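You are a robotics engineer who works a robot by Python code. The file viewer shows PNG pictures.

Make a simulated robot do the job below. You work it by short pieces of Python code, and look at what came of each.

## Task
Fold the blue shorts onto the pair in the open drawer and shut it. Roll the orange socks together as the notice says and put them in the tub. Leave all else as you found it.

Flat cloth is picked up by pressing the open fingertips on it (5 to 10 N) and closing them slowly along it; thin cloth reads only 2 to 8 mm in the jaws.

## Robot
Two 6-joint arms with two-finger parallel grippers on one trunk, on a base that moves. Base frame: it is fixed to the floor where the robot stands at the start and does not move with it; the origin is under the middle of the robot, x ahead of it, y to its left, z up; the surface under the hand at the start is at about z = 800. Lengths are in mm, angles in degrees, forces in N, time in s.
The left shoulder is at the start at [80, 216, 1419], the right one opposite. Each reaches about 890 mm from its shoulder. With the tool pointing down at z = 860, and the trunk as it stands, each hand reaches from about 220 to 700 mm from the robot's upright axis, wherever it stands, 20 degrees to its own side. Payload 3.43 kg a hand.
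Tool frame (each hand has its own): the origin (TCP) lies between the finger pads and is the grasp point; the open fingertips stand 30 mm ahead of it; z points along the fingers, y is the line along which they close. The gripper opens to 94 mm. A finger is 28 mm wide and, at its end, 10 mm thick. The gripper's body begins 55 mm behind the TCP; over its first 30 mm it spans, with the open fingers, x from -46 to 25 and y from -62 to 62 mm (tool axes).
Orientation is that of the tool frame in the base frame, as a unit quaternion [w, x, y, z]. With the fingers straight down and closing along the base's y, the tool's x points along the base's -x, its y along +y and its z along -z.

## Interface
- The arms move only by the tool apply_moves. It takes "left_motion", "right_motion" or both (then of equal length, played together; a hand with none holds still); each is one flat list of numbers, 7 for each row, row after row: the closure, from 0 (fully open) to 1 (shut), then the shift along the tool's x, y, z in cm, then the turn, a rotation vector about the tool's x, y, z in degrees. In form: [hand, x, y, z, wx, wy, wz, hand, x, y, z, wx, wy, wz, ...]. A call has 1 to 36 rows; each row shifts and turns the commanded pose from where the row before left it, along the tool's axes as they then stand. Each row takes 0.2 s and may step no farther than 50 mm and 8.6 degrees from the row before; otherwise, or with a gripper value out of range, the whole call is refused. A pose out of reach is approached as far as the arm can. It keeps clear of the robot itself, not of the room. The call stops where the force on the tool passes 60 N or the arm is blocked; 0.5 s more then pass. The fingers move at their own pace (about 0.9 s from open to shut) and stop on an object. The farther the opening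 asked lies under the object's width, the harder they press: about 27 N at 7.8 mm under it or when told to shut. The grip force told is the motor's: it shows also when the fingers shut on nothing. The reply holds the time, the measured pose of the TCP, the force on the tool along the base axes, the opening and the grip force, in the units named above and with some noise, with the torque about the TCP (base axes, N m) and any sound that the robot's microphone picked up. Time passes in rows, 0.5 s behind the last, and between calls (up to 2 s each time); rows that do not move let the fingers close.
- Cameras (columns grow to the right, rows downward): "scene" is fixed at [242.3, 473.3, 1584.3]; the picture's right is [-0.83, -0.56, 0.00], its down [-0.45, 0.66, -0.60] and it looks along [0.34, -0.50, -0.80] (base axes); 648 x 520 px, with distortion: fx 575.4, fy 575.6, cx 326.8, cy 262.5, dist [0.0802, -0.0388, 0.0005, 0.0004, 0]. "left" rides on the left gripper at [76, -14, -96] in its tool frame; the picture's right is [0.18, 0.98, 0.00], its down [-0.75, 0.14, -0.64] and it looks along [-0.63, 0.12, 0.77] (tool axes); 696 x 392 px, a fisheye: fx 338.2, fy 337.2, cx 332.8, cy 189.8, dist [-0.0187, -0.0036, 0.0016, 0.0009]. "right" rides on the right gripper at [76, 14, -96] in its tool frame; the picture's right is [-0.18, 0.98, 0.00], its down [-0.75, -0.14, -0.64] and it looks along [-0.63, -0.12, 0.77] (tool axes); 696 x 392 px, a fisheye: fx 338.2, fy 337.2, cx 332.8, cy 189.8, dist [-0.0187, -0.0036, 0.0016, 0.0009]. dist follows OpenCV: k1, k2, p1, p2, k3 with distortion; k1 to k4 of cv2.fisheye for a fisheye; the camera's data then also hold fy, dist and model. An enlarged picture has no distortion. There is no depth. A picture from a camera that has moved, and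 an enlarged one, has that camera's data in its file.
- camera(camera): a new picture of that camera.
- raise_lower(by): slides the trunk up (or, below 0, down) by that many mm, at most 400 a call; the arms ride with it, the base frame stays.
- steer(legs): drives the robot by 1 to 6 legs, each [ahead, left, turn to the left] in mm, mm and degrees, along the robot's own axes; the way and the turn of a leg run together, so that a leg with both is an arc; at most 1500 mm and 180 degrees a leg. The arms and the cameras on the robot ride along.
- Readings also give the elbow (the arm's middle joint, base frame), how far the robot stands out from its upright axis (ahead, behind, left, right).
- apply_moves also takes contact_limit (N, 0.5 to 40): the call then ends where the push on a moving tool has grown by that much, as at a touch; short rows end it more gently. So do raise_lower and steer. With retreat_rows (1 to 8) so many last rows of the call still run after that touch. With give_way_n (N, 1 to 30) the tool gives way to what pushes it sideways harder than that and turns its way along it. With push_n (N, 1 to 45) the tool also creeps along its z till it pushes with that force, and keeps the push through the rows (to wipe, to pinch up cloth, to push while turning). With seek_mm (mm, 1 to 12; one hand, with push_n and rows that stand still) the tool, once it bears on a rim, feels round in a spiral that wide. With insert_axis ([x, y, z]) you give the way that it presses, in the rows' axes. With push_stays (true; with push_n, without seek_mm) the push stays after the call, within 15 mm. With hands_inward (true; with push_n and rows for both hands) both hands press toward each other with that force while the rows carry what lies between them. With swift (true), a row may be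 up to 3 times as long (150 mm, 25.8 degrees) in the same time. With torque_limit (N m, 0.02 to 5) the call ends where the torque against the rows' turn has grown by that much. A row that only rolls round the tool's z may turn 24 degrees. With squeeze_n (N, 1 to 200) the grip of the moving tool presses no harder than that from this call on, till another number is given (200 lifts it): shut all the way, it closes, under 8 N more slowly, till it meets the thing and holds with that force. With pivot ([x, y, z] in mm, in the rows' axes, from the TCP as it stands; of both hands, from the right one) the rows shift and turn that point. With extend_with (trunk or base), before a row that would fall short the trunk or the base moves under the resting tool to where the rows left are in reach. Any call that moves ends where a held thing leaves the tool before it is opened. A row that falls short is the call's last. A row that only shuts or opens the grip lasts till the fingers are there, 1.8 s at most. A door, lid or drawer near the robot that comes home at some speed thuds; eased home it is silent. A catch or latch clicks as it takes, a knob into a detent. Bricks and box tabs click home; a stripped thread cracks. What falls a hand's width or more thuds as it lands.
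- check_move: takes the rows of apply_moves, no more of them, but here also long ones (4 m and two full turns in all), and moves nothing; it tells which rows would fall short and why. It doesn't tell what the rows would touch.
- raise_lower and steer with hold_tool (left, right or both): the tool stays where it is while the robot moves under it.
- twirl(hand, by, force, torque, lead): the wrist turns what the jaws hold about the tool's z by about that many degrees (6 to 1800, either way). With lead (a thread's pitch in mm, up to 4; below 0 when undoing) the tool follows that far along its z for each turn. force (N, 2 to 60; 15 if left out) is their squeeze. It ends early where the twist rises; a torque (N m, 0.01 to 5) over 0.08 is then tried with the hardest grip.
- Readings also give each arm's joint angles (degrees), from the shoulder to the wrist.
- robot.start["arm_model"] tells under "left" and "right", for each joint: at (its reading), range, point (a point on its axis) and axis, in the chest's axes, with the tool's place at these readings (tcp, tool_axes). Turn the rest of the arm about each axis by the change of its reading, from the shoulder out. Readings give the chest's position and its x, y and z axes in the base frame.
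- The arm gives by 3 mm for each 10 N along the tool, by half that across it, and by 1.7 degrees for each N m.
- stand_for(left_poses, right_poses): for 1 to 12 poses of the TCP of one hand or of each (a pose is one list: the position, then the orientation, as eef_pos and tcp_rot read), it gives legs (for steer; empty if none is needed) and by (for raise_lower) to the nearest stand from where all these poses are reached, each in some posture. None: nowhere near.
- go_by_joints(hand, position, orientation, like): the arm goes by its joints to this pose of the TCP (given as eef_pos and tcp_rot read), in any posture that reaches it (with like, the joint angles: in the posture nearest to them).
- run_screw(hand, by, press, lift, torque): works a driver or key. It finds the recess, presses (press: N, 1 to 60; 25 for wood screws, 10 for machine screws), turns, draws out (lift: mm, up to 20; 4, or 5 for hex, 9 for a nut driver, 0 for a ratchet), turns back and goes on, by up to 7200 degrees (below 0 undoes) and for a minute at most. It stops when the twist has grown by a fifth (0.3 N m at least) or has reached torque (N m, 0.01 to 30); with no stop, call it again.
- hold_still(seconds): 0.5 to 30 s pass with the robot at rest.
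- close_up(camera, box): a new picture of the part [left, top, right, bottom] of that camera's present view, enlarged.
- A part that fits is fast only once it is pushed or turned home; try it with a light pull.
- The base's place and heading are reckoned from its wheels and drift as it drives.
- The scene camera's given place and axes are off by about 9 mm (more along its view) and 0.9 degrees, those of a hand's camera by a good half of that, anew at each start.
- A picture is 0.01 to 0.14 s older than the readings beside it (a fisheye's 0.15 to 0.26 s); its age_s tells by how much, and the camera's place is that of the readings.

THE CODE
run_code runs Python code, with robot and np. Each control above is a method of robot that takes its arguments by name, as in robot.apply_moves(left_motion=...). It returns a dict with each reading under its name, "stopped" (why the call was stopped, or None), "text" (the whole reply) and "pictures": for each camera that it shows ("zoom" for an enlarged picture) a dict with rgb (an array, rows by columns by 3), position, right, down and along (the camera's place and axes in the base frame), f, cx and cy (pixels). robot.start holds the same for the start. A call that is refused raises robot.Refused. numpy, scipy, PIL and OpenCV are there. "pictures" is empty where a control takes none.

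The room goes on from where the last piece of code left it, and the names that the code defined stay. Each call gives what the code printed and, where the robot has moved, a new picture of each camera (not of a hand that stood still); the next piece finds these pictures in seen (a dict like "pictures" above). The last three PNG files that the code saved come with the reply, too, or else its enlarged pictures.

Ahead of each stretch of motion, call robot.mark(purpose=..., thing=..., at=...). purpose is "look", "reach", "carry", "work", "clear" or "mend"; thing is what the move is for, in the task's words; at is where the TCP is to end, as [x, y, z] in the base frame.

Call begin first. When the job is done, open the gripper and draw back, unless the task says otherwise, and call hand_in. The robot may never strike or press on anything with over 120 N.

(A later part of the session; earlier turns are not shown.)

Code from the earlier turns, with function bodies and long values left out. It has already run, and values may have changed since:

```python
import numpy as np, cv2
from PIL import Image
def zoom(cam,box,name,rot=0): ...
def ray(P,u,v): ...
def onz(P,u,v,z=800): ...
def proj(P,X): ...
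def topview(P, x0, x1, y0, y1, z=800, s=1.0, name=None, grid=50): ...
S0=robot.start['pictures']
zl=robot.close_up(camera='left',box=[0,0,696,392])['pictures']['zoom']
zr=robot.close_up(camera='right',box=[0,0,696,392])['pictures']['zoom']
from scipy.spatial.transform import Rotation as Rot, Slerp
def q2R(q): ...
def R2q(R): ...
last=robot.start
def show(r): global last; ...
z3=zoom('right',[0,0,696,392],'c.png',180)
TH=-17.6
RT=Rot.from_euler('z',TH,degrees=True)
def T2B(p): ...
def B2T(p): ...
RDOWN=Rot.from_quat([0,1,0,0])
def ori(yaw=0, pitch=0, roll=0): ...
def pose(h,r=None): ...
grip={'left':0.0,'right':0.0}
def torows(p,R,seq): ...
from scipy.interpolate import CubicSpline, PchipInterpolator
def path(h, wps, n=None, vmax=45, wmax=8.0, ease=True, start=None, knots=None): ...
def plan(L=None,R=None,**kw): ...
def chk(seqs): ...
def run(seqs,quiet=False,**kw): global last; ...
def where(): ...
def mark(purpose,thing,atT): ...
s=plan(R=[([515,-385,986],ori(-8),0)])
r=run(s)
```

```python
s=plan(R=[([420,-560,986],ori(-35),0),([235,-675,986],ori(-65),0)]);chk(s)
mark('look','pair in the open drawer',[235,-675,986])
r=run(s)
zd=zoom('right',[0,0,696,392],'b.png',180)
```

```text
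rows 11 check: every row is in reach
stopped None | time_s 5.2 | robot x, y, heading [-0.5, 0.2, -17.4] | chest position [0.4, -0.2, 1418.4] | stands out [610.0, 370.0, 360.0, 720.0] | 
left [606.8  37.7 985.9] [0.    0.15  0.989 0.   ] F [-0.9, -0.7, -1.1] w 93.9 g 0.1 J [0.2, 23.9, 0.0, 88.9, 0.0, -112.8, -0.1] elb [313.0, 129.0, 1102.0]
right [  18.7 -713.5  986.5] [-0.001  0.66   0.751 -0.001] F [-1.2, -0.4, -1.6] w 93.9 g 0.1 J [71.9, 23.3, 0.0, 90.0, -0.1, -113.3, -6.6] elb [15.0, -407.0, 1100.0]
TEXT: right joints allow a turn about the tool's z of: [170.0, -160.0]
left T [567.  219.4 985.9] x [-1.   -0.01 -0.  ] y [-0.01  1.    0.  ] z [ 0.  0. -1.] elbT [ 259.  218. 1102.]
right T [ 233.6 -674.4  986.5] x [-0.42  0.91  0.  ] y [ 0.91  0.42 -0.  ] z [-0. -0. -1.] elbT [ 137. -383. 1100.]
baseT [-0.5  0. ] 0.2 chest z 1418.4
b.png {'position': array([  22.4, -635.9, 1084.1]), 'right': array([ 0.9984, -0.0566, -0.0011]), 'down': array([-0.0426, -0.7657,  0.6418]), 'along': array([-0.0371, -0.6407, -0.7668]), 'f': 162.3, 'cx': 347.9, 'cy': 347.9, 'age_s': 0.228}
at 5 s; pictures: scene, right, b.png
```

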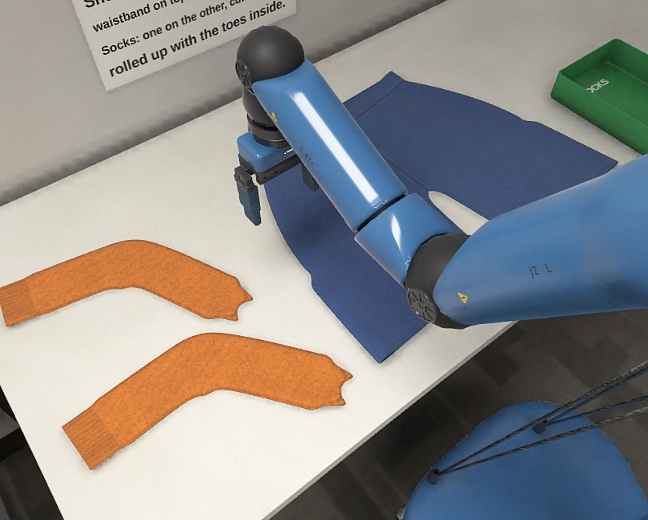

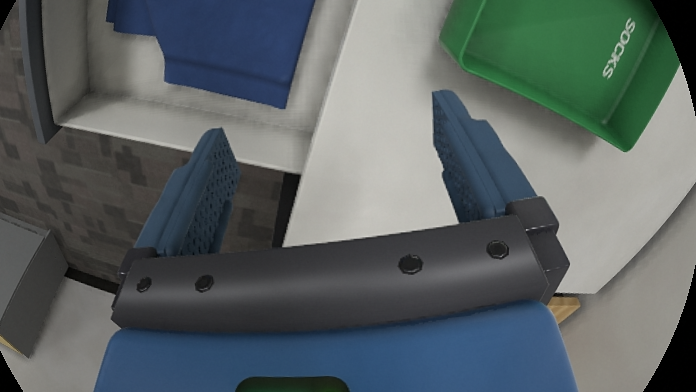

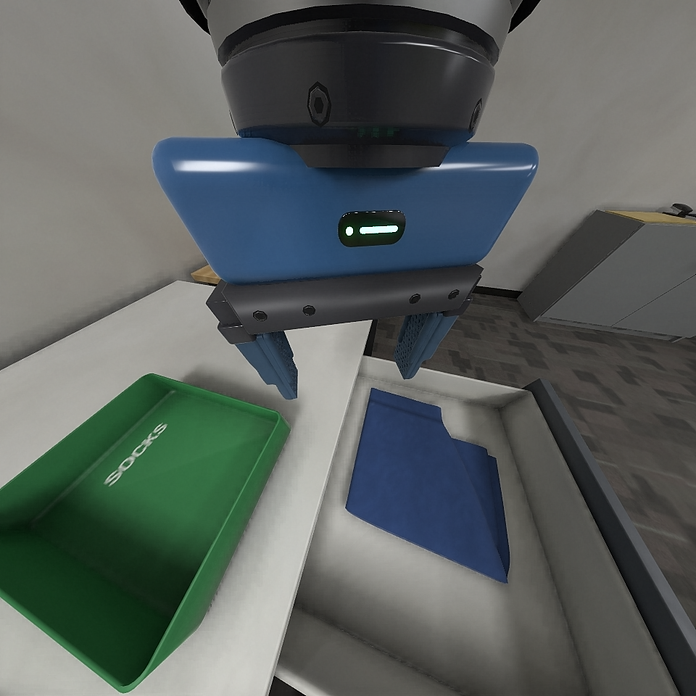

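```python
def topT(P,u0,u1,v0,v1,z=800,s=1.0,name=None,grid=50,gamma=1.0,marks=None):
    xs=np.arange(u1,u0,-1/s);ys=np.arange(v1,v0,-1/s)
    Y,X=np.meshgrid(ys,xs)
    uv=proj(P,T2B(np.stack([X.ravel(),Y.ravel(),np.full(X.size,float(z))],1))).astype(np.float32)
    im=cv2.remap(P['rgb'],uv[:,0].reshape(X.shape),uv[:,1].reshape(X.shape),cv2.INTER_CUBIC)
    out=im.copy()
    if gamma!=1: out=(255*(out/255.)**gamma).astype(np.uint8)
    if grid:
        ov=out.copy()
        for x in range(int(np.ceil(u0/grid))*grid,int(u1)+1,grid):
            r=int(round((u1-x)*s));cv2.line(ov,(0,r),(out.shape[1],r),(255,0,0),1)
        for y in range(int(np.ceil(v0/grid))*grid,int(v1)+1,grid):
            c=int(round((v1-y)*s));cv2.line(ov,(c,0),(c,out.shape[0]),(255,0,0),1)
        out=cv2.addWeighted(ov,0.25,out,0.75,0)
        for x in range(int(np.ceil(u0/grid))*grid,int(u1)+1,grid):
            r=int(round((u1-x)*s));cv2.putText(out,str(x),(0,r-2),0,0.38,(255,0,0),1)
        for y in range(int(np.ceil(v0/grid))*grid,int(v1)+1,grid):
            c=int(round((v1-y)*s));cv2.putText(out,str(y),(c+2,10),0,0.38,(255,0,0),1)
    if marks is not None:
        for m in marks: cv2.circle(out,(int((v1-m[1])*s),int((u1-m[0])*s)),4,(0,255,0),1)
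    if name: Image.fromarray(out).save(name)
    return im
def onT(P,u,v,z=800): return B2T(onz(P,u,v,z))
zd2=robot.close_up(camera='right',box=[60,0,340,130])['pictures']['zoom']
im=zd2['rgb'];Image.fromarray((255*(im/255.)**0.6).astype(np.uint8)).rotate(180).save('a.png')
print({a:b for a,b in zd2.items() if a!='rgb'})
topT(zd2,-150,350,-1000,-450,z=660,s=1.6,name='b.png',gamma=0.6)
topT(zd,-250,750,-1100,-300,z=800,s=1.0,name='c.png',gamma=0.8)
```

```text
{'position': array([  22.4, -635.9, 1084.1]), 'right': array([ 0.9984, -0.0566, -0.0011]), 'down': array([-0.0426, -0.7657,  0.6418]), 'along': array([-0.0371, -0.6407, -0.7668]), 'f': 530.8, 'cx': 683.0, 'cy': 633.7, 'age_s': 0.228}
at 5 s; pictures: a.png, b.png, c.png
```

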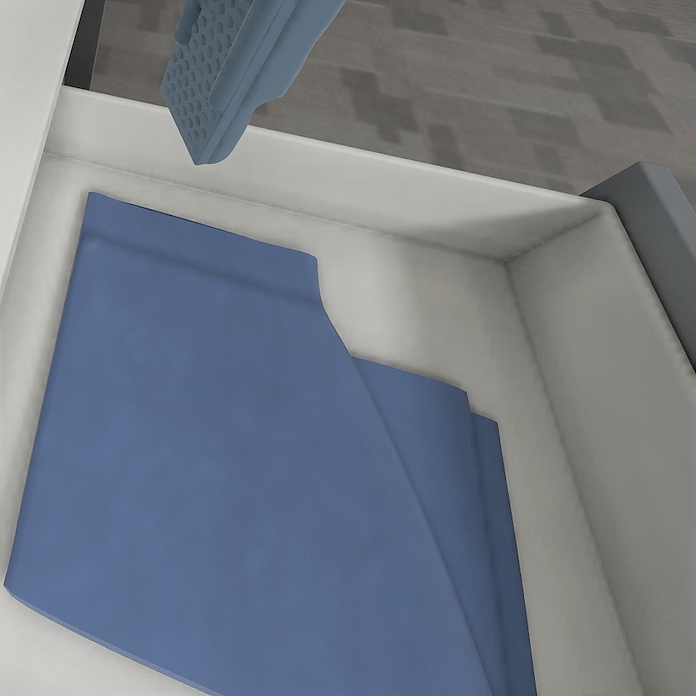

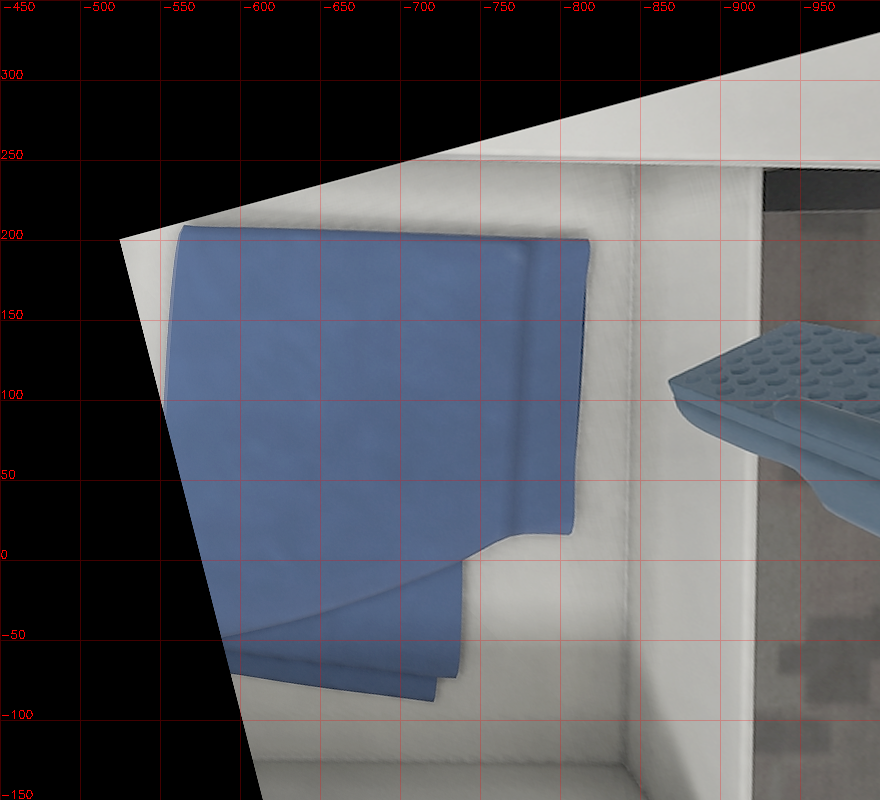

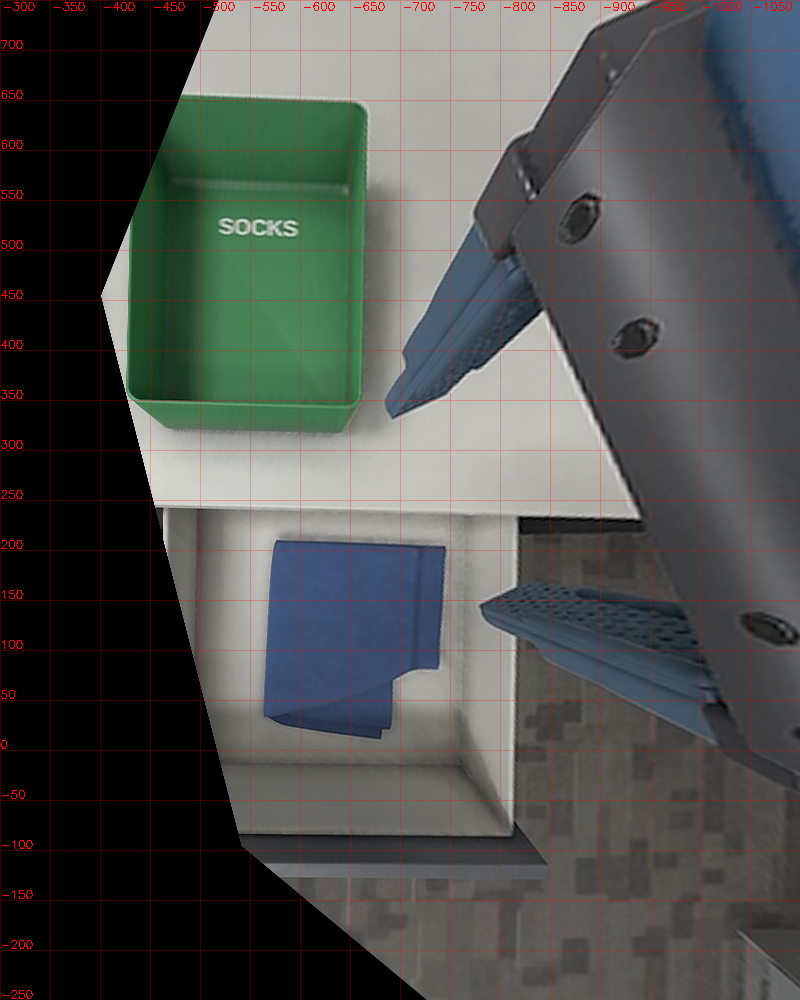

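```python
zr2=z3
zl2=robot.close_up(camera='left',box=[0,0,696,392])['pictures']['zoom']
sc=robot.camera(camera='scene')['pictures']['scene']
topT(zr2,220,950,-700,300,name='a.png',s=1.2,gamma=0.8)
topT(zl2,220,1000,-350,750,name='b.png',s=1.1,gamma=0.8)
topT(sc,220,1000,-700,750,name='c.png',s=1.0,gamma=0.8)
```

```text
at 5 s; pictures: a.png, b.png, c.png
```

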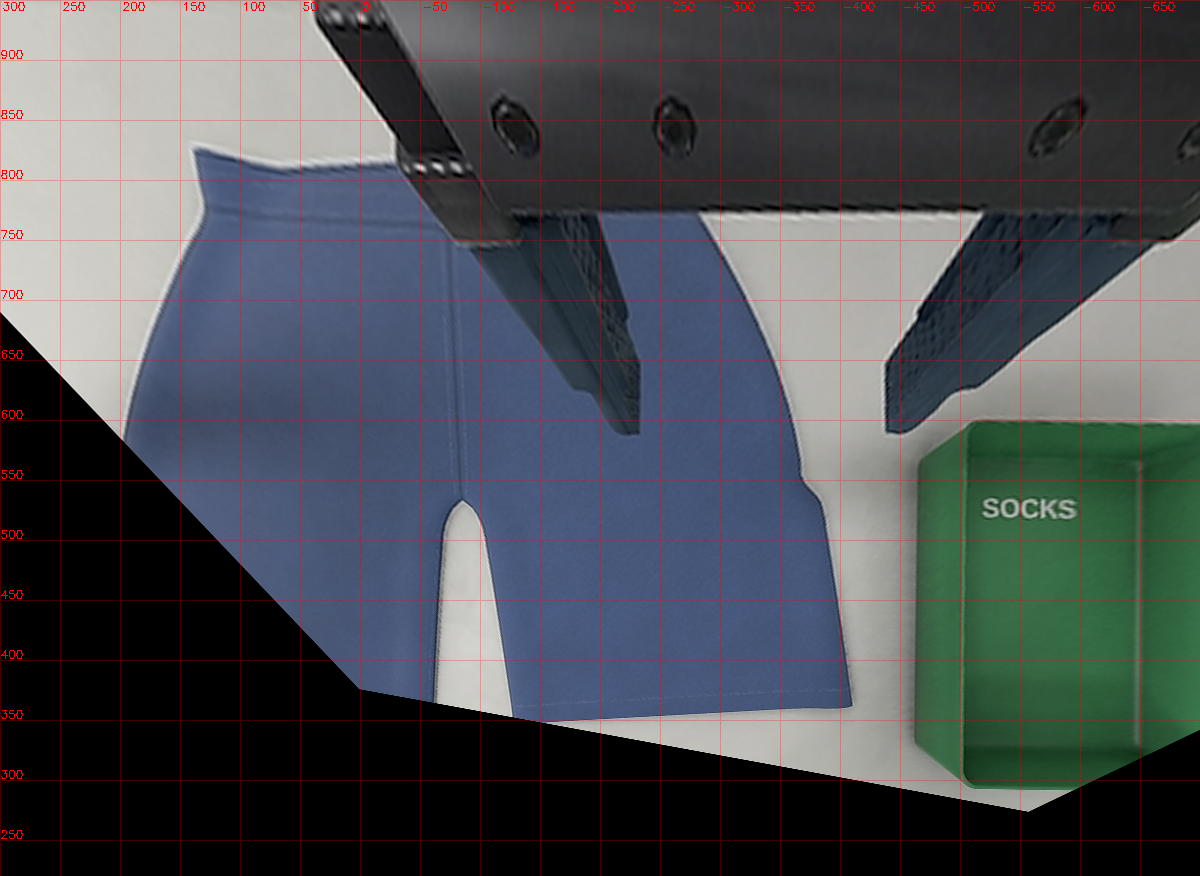

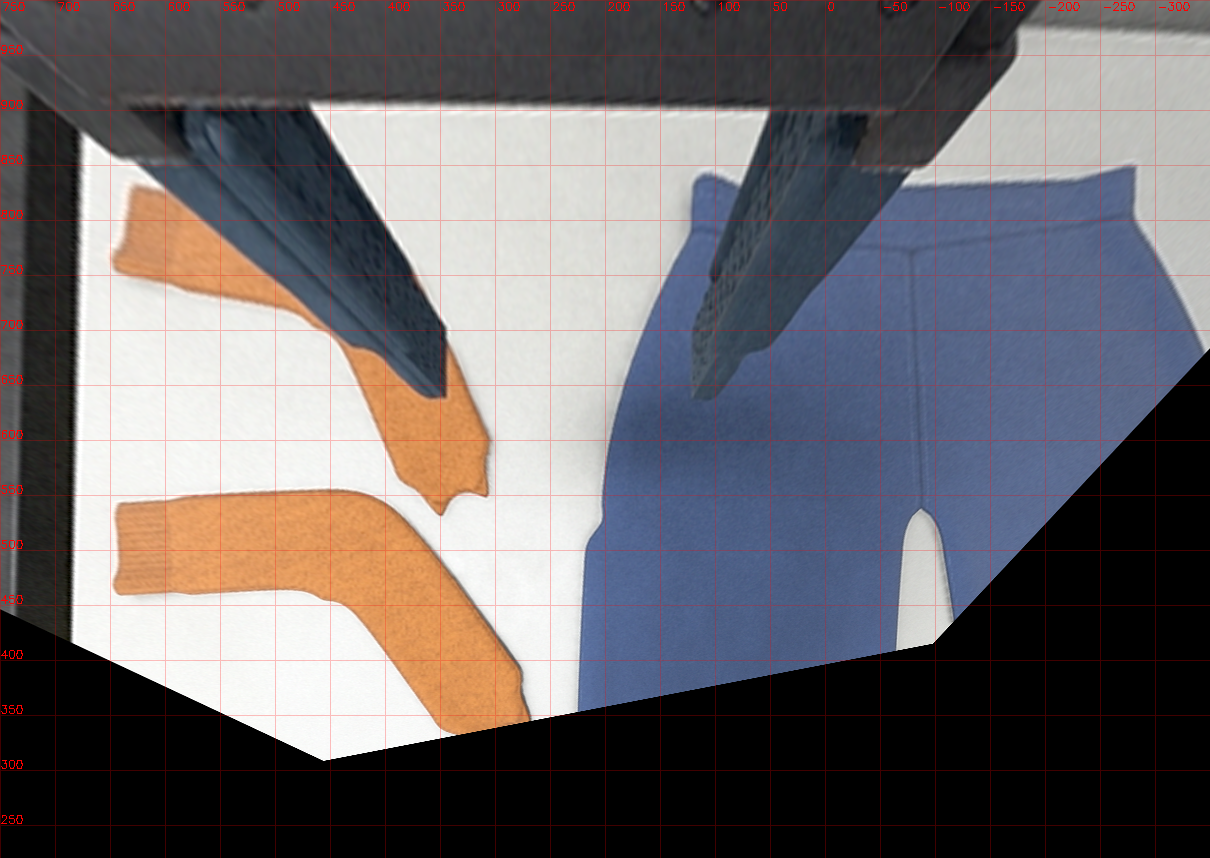

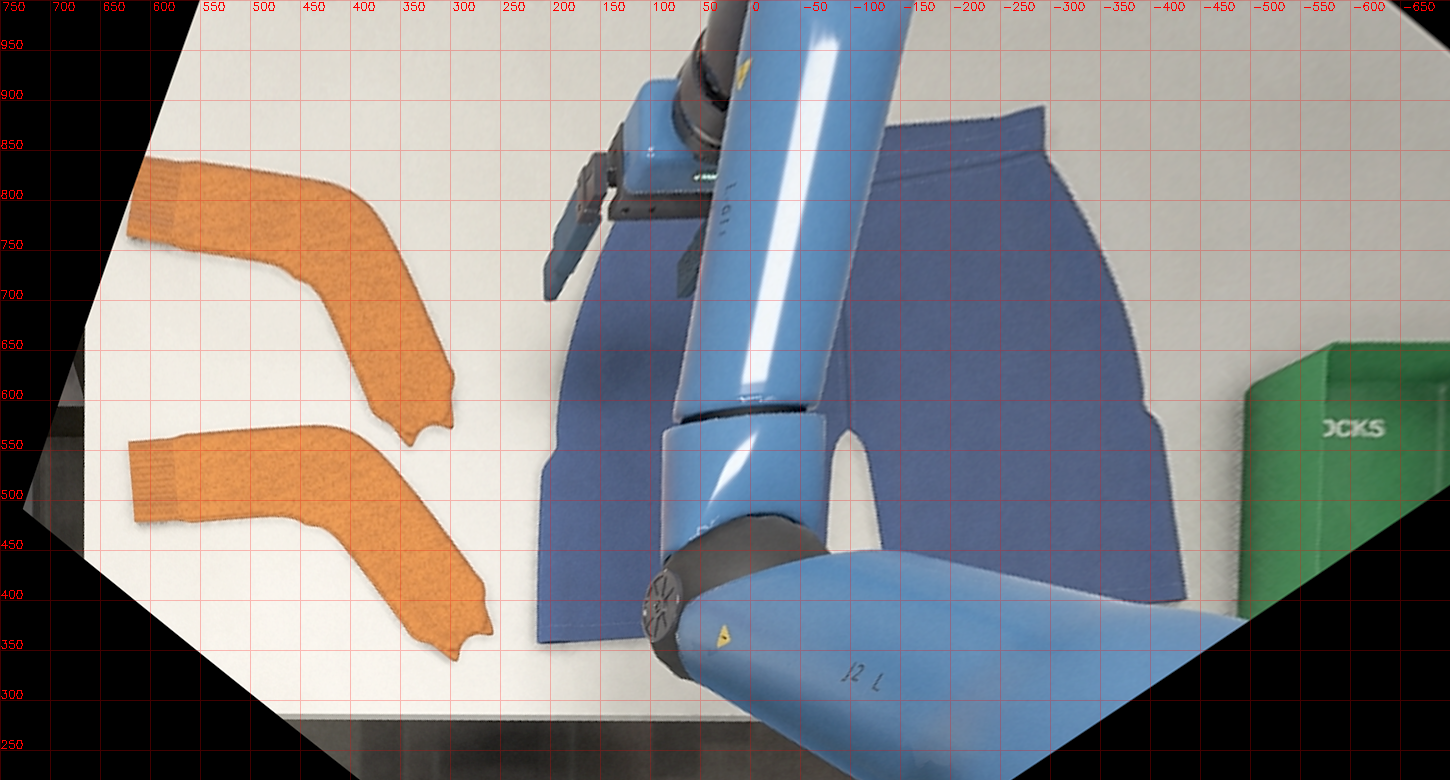

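```python
from scipy.optimize import least_squares
from scipy.spatial import cKDTree
def masks(rgb):
    hsv=cv2.cvtColor(cv2.GaussianBlur(rgb,(3,3),0),cv2.COLOR_RGB2HSV).astype(int)
    H,S,V=hsv[...,0],hsv[...,1],hsv[...,2]
    blue=(H>=108)&(H<=120)&(S>80)&(V>50)
    org=(H>=6)&(H<=19)&(S>120)&(V>90)
    tab=(S<45)&(V>125)
    return blue,org,tab
def edges(P):
    b,o,t=masks(P['rgb'])
    m=cv2.morphologyEx((b|o).astype(np.uint8),cv2.MORPH_OPEN,np.ones((5,5),np.uint8))
    td=cv2.dilate(cv2.morphologyEx(t.astype(np.uint8),cv2.MORPH_OPEN,np.ones((3,3),np.uint8)),np.ones((7,7),np.uint8))
    cs,_=cv2.findContours(m,cv2.RETR_LIST,cv2.CHAIN_APPROX_NONE)
    pts=np.concatenate([c[:,0] for c in cs if len(c)>80])
    pts=pts[td[pts[:,1],pts[:,0]]>0].astype(float)
    X=onT(P,pts[:,0],pts[:,1])
    ok=(X[:,0]>290)&(X[:,0]<910)&(X[:,1]>-450)&(X[:,1]<665)
    return pts[ok]
views=[('scene',S0['scene']),('scene',sc),('left',zl),('left',zl2),('right',zr),('right',zr2)]
E=[edges(P) for c,P in views]
def corr(P,x):
    R=np.stack([P['right'],P['down'],P['along']],1)
    R2=R@Rot.from_rotvec(np.radians(x[3:6])).as_matrix()
    Q=dict(P);Q['position']=np.array(P['position'])+R@x[:3];Q['right'],Q['down'],Q['along']=R2[:,0],R2[:,1],R2[:,2]
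    return Q
idx={'scene':0,'left':6,'right':12}
def clouds(x):
    return [onT(corr(P,x[idx[c]:idx[c]+6]),e[:,0],e[:,1],803+x[18])[:,:2] for (c,P),e in zip(views,E)]
def drawc(C,name):
    im=np.full((760,1250,3),255,np.uint8)
    for c,col in zip(C,[(0,0,0),(120,120,120),(255,0,0),(255,150,0),(0,0,255),(0,180,0)]):
        for p in c: cv2.circle(im,(int(720-p[1]),int(1000-p[0])),0,col,1)
    Image.fromarray(im).save(name)
drawc(clouds(np.zeros(19)),'a.png')
# start from hand-picked pairs
sp=np.array([[895,-295],[571,-99],[402,-437],[552,193],[592,-394],[558,621],[479,615],[554,339],[572,297]])
hp=np.array([[850,-282],[536,-86],[362,-410],[529,202],[552,-368],[542,640],[460,640],[531,349],[549,307]])
uv=proj(sc,T2B(np.c_[sp,np.full(len(sp),800)]))
sig=np.r_[[7,7,12,.7,.7,.7],[4,4,5,.45,.45,.45],[4,4,5,.45,.45,.45],[5]]
f=lambda y:np.r_[((onT(corr(sc,y),uv[:,0],uv[:,1])[:,:2]-hp)/5).ravel(),y/sig[:6]]
x=np.zeros(19);x[:6]=least_squares(f,np.zeros(6)).x;print(x[:6])
for it in range(12):
    C=clouds(x);pairs=[]
    for i in range(6):
        for j in range(6):
            if i==j or (i<2 and j<2): continue
            tr=cKDTree(C[j]);d,k=tr.query(C[i]);ok=np.where(d<(14 if it<6 else 7))[0][::3]
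            if len(ok)<5: continue
            dd,kk=tr.query(C[j][k[ok]],7);nb=C[j][kk];nb=nb-nb.mean(1,keepdims=True)
            w,vv=np.linalg.eigh(np.einsum('nki,nkj->nij',nb,nb))
            pairs.append((i,j,ok,k[ok],vv[:,:,0]))
    def f(x):
        C=clouds(x)
        return np.concatenate([np.sum((C[i][a]-C[j][b])*n,1)/8 for i,j,a,b,n in pairs]+[x/sig])
    res=least_squares(f,x,loss='soft_l1',f_scale=0.5);x=res.x
print(np.round(x,2),'rms',8*np.sqrt(np.mean(res.fun[:-19]**2)))
CAL=x.copy()
drawc(clouds(x),'b.png')
```

```text
[  3.56082898   5.679017   -20.50485695  -1.01917183   0.16627937
   0.9612339 ]
[ 3.200e-01 -8.200e-01  1.423e+01 -1.410e+00  1.110e+00  3.800e-01
 -3.600e-01 -9.090e+00 -2.900e-01  5.700e-01 -1.200e-01 -5.200e-01
  9.050e+00 -3.390e+00 -5.780e+00 -1.600e-01 -1.000e-02 -8.000e-02
  5.160e+00] rms 1.3559044399010394
at 5 s; pictures: a.png, b.png
```

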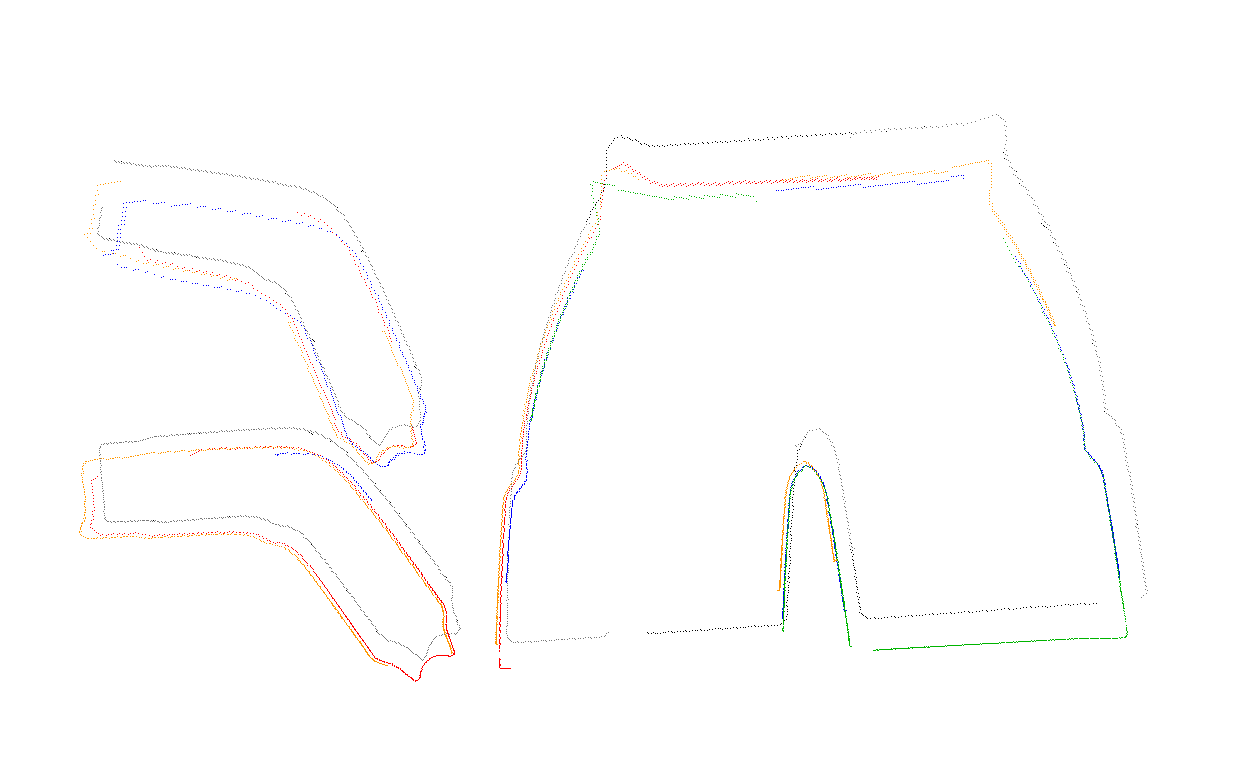

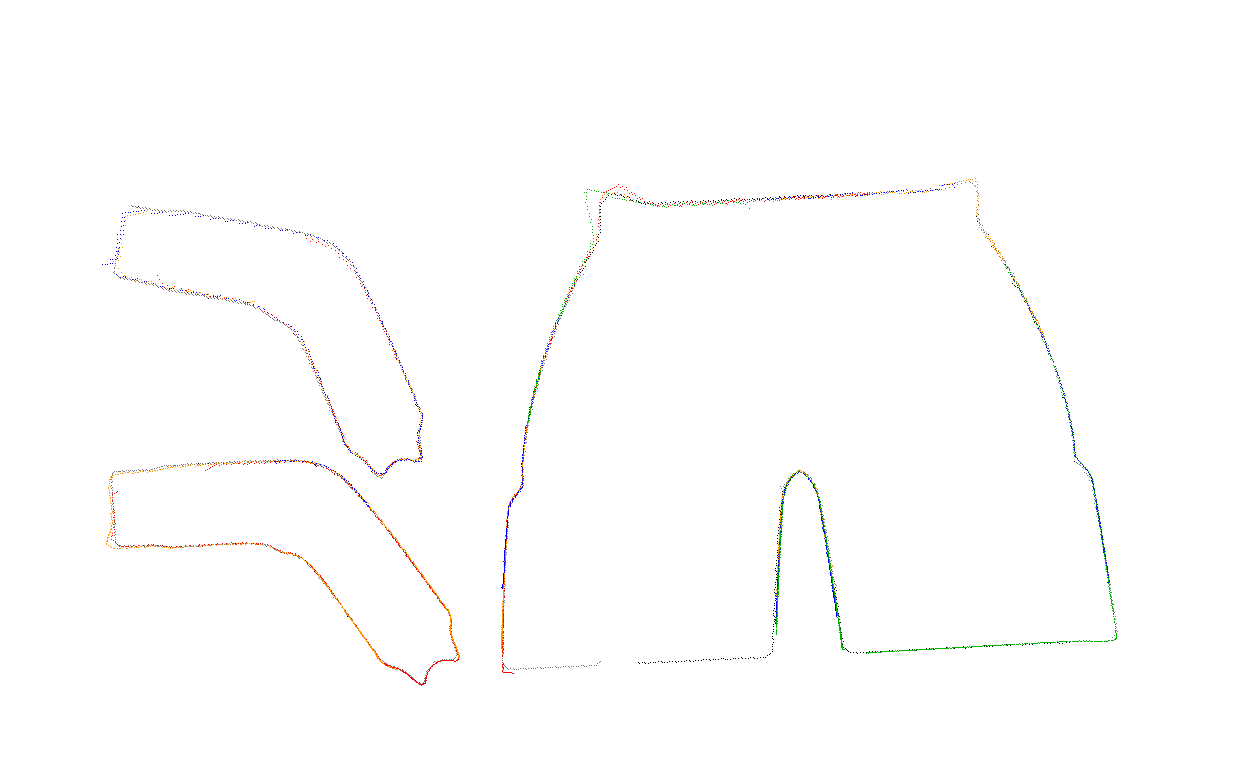

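```python
fl=robot.close_up(camera='left',box=[100,60,560,350])['pictures']['zoom']
fr=robot.close_up(camera='right',box=[100,60,560,350])['pictures']['zoom']
def drawtool(P,h,name,r=None,gam=0.55,sc_=1.5):
    p,R=pose(h,r);w=(r or last)[h+'_gripper_width']/2
    im=cv2.resize((255*(P['rgb']/255.)**gam).astype(np.uint8),None,fx=sc_,fy=sc_,interpolation=cv2.INTER_CUBIC)
    for sy in (-1,1):
        pts=np.array([[14,sy*w,30],[-14,sy*w,30],[-14,sy*(w+10),30],[14,sy*(w+10),30]])
        uv=proj(P,p+R.apply(pts))
        cv2.polylines(im,[((uv+0.5)*sc_).astype(np.int32)],True,(255,0,0),1)
    Image.fromarray(im).save(name)
drawtool(fl,'left','a.png');drawtool(fr,'right','b.png')
fs=robot.close_up(camera='scene',box=[220,140,340,240])['pictures']['zoom']
drawtool(corr(fs,CAL[:6]),'left','c.png')
print(fl['f'],fl['cx'],fl['cy'],fr['f'],fr['cx'],fr['cy'])
```

```text
379.3 354.2 320.7 379.3 354.2 320.7
at 5 s; pictures: a.png, b.png, c.png
```

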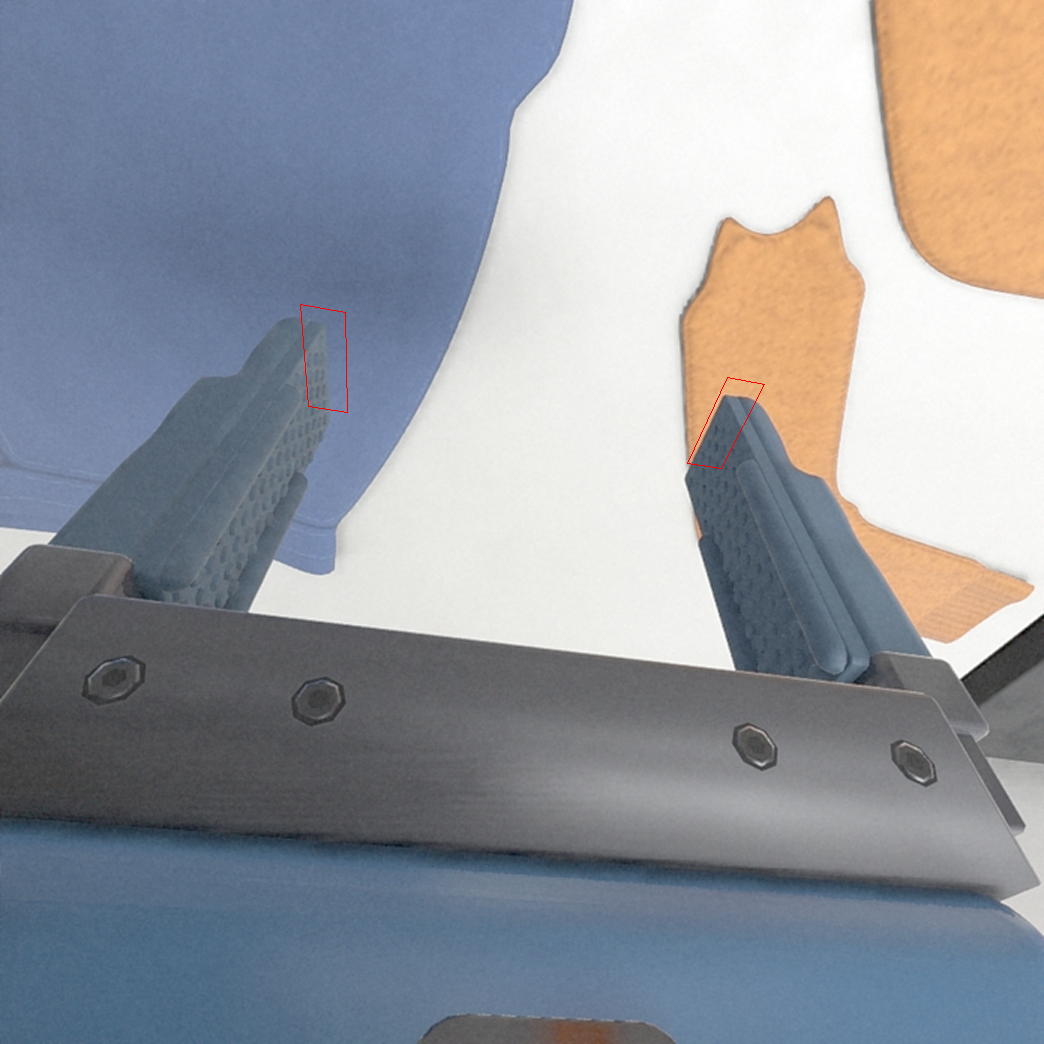

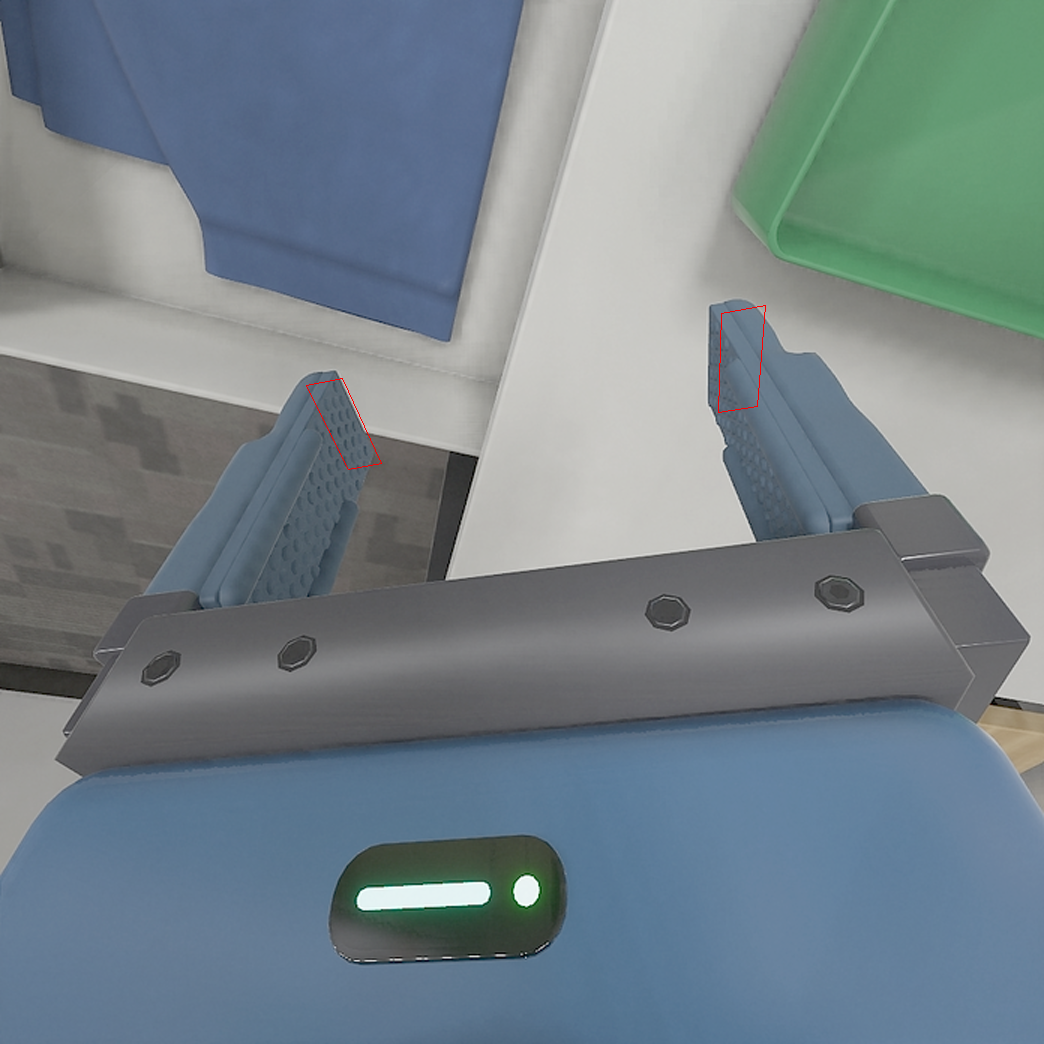

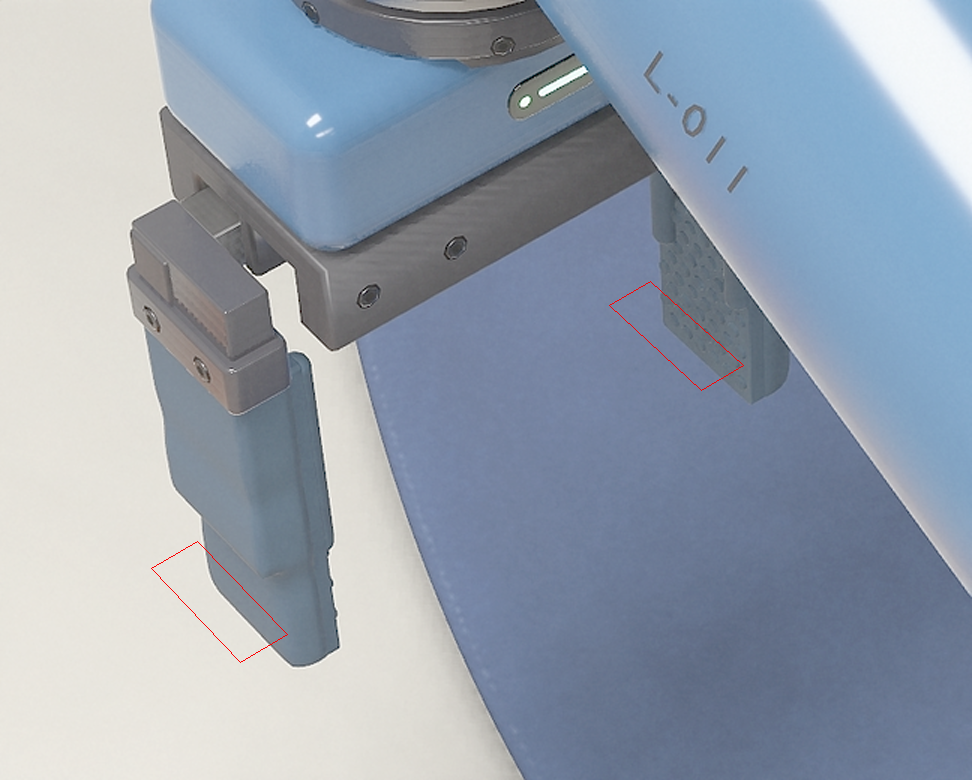

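```python
pl,Rl=pose('left');pr,Rr=pose('right')
def feat(x):
    w,sx,sz,a,b=x[19:24]
    tips=np.array([[w,-47,30],[-w,-47,30],[w,47,30],[-w,47,30]]);scr=np.array([[sx,-a,sz],[sx,-b,sz],[sx,b,sz],[sx,a,sz]])
    A=np.r_[tips,scr]
    oL=np.array([[325,323],[329,421],[723,397],[685,479],[114,679],[318,701],[755,746],[914,763]])/1.5-0.33
    oR=np.array([[335,372],[374,455],[709,306],[708,403],[161,667],[297,653],[667,611],[839,593]])/1.5-0.33
    oS=np.array([[752,403],[663,324],[339,648],[455,247],[369,296]])/1.5-0.33
    return np.r_[(proj(corr(fl,x[6:12]),pl+Rl.apply(A))-oL).ravel()/1.5,(proj(corr(fr,x[12:18]),pr+Rr.apply(A))-oR).ravel()/1.5,(proj(corr(fs,x[:6]),pl+Rl.apply(A[[0,1,2,6,7]]))-oS).ravel()/6]
x=np.r_[CAL,14,25,-60,45,25]
for it in range(8):
    C=clouds(x);pairs=[]
    for i in range(6):
        for j in range(6):
            if i==j or (i<2 and j<2): continue
            tr=cKDTree(C[j]);d,k=tr.query(C[i]);ok=np.where(d<7)[0][::3]
            if len(ok)<5: continue
            dd,kk=tr.query(C[j][k[ok]],7);nb=C[j][kk];nb=nb-nb.mean(1,keepdims=True)
            w,vv=np.linalg.eigh(np.einsum('nki,nkj->nij',nb,nb))
            pairs.append((i,j,ok,k[ok],vv[:,:,0]))
    def f(x):
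        C=clouds(x)
        return np.concatenate([np.sum((C[i][a]-C[j][b])*n,1)/10 for i,j,a,b,n in pairs]+[x[:19]/sig,feat(x)])
    res=least_squares(f,x,loss='soft_l1',f_scale=1.0);x=res.x
print(np.round(x,2),'rms',10*np.sqrt(np.mean(res.fun[:-61]**2)));print(np.round(feat(x),1))
CAL=x.copy()
def cal(cam,P): return corr(P,CAL[idx[cam]:idx[cam]+6])
drawc(clouds(x),'b.png')
topT(cal('scene',S0['scene']),220,950,-600,700,z=803+x[18],name='a.png',s=1.1,gamma=0.8)
```

```text
[-8.050e+00 -2.000e-02  1.280e+00 -1.330e+00  1.080e+00  4.600e-01
  3.070e+00 -3.370e+00  7.090e+00  4.500e-01 -2.600e-01 -5.500e-01
  3.300e+00  1.880e+00 -3.200e-01 -3.000e-01 -1.400e-01  1.000e-02
 -2.640e+00  1.320e+01  2.261e+01 -6.136e+01  3.896e+01  2.136e+01] rms 1.4445051654754961
[ 0.1  0.5  0.2  0.6  1.6 -0.8  1.   0.   0.1 -0.2  0.1 -0.4  0.  -0.1
  0.2 -0.2 -1.1 -0.4 -1.6 -1.3 -0.3 -0.4 -0.3 -1.6 -0.2  1.   0.   0.3
  0.2  0.3 -0.2 -0.3 -0.7 -0.7 -0.4 -0.7  0.2 -1.1 -0.  -0.5 -0.1 -0.5]
at 5 s; pictures: b.png, a.png
```

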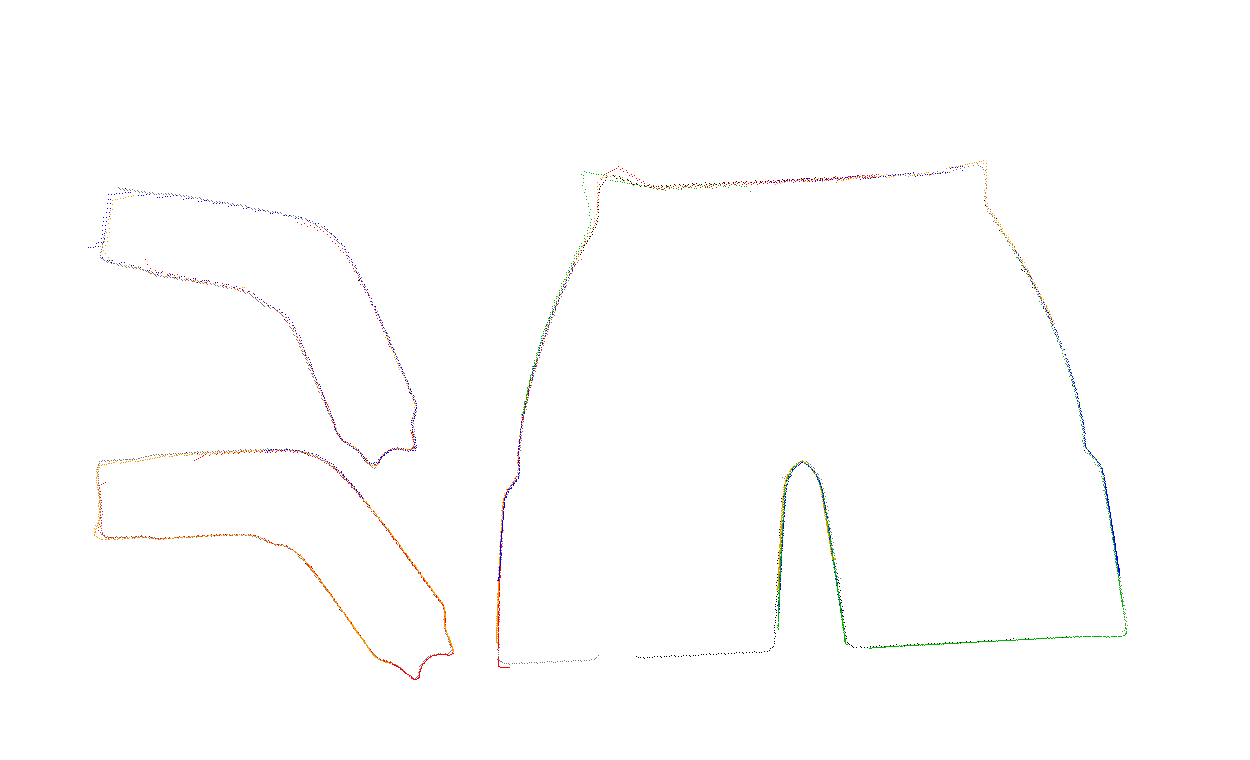

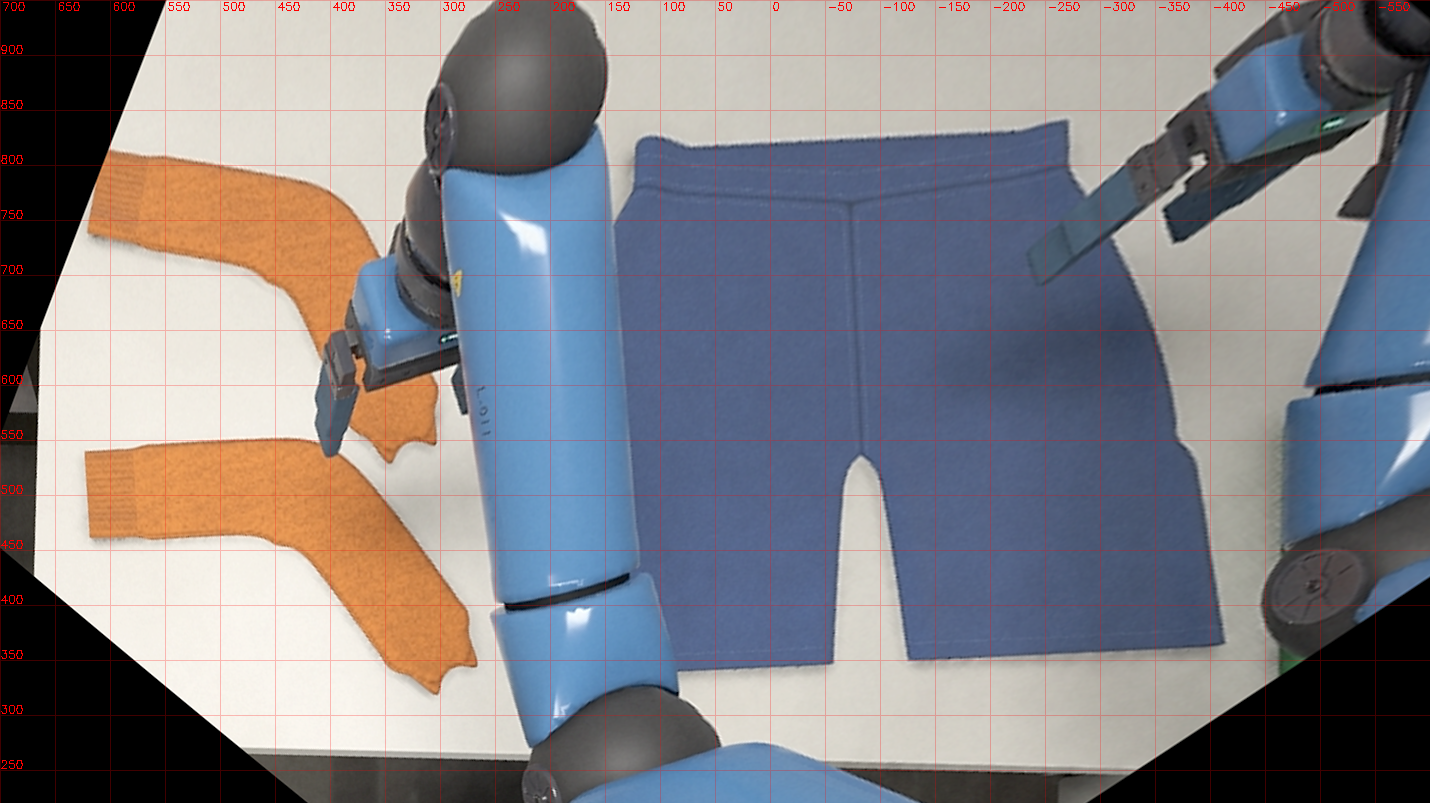

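```python
def tri(rays):
    A=np.zeros((3,3));b=np.zeros(3)
    for o,d in rays:
        M=np.eye(3)-np.outer(d,d);A+=M;b+=M@o
    p=np.linalg.solve(A,b)
    return p,[float(np.linalg.norm(np.cross(p-o,d))) for o,d in rays]
A=cal('scene',S0['scene']);B=cal('scene',sc)
Rb=Rot.from_euler('z',17.4,degrees=True)
def rr(P,u,v,R=Rot.identity()): return R.apply(P['position']),R.apply(ray(P,u,v)[0])
print(tri([rr(A,428,512),rr(B,433,477,Rb)]))
print(tri([rr(A,510,431),rr(B,540,428,Rb)]))
# stays: planes
def line(a1,a2,b1,b2):
    o1,d1=rr(A,*a1);_,d2=rr(A,*a2);o2,e1=rr(B,*b1,Rb);_,e2=rr(B,*b2,Rb)
    n1=np.cross(d1,d2);n2=np.cross(e1,e2)
    for z in (400,600,800,1000):
        print(z,np.round(np.linalg.solve(np.array([n1,n2,[0,0,1]]),[n1@o1,n2@o2,z])),end=' ')
    print()
line((437,508),(648,454),(440,474),(648,397))
line((437,506),(568,428),(440,472),(648,362))
z1=zoom('scene',[380,300,648,520],'a.png')
topT(cal('right',zd),-250,350,-1000,-380,z=640,s=1.5,name='b.png',gamma=0.7)
topT(cal('right',zd),-250,350,-1000,-380,z=750,s=1.5,name='c.png',gamma=0.7)
```

```text
(array([222.17718526, 107.58249133, 281.33696226]), [1.1284447974835243, 1.1284447974834932])
(array([ 145.919591  , -142.18066248,  308.79137205]), [3.4395960873258122, 3.439596087325815])
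400 [197. 107. 400.] 600 [159. 118. 600.] 800 [120. 130. 800.] 1000 [  82.  141. 1000.] 
400 [201.  96. 400.] 600 [162.  72. 600.] 800 [122.  48. 800.] 1000 [  82.   24. 1000.] 
a.png {'position': array([ 242.3,  473.3, 1584.3]), 'right': array([-0.8267, -0.5627,  0.    ]), 'down': array([-0.4484,  0.6587, -0.6041]), 'along': array([ 0.34  , -0.4994, -0.7969]), 'f': 1378.8, 'cx': -115.6, 'cy': -87.8, 'age_s': 0.017}
at 5 s; pictures: a.png, b.png, c.png
```

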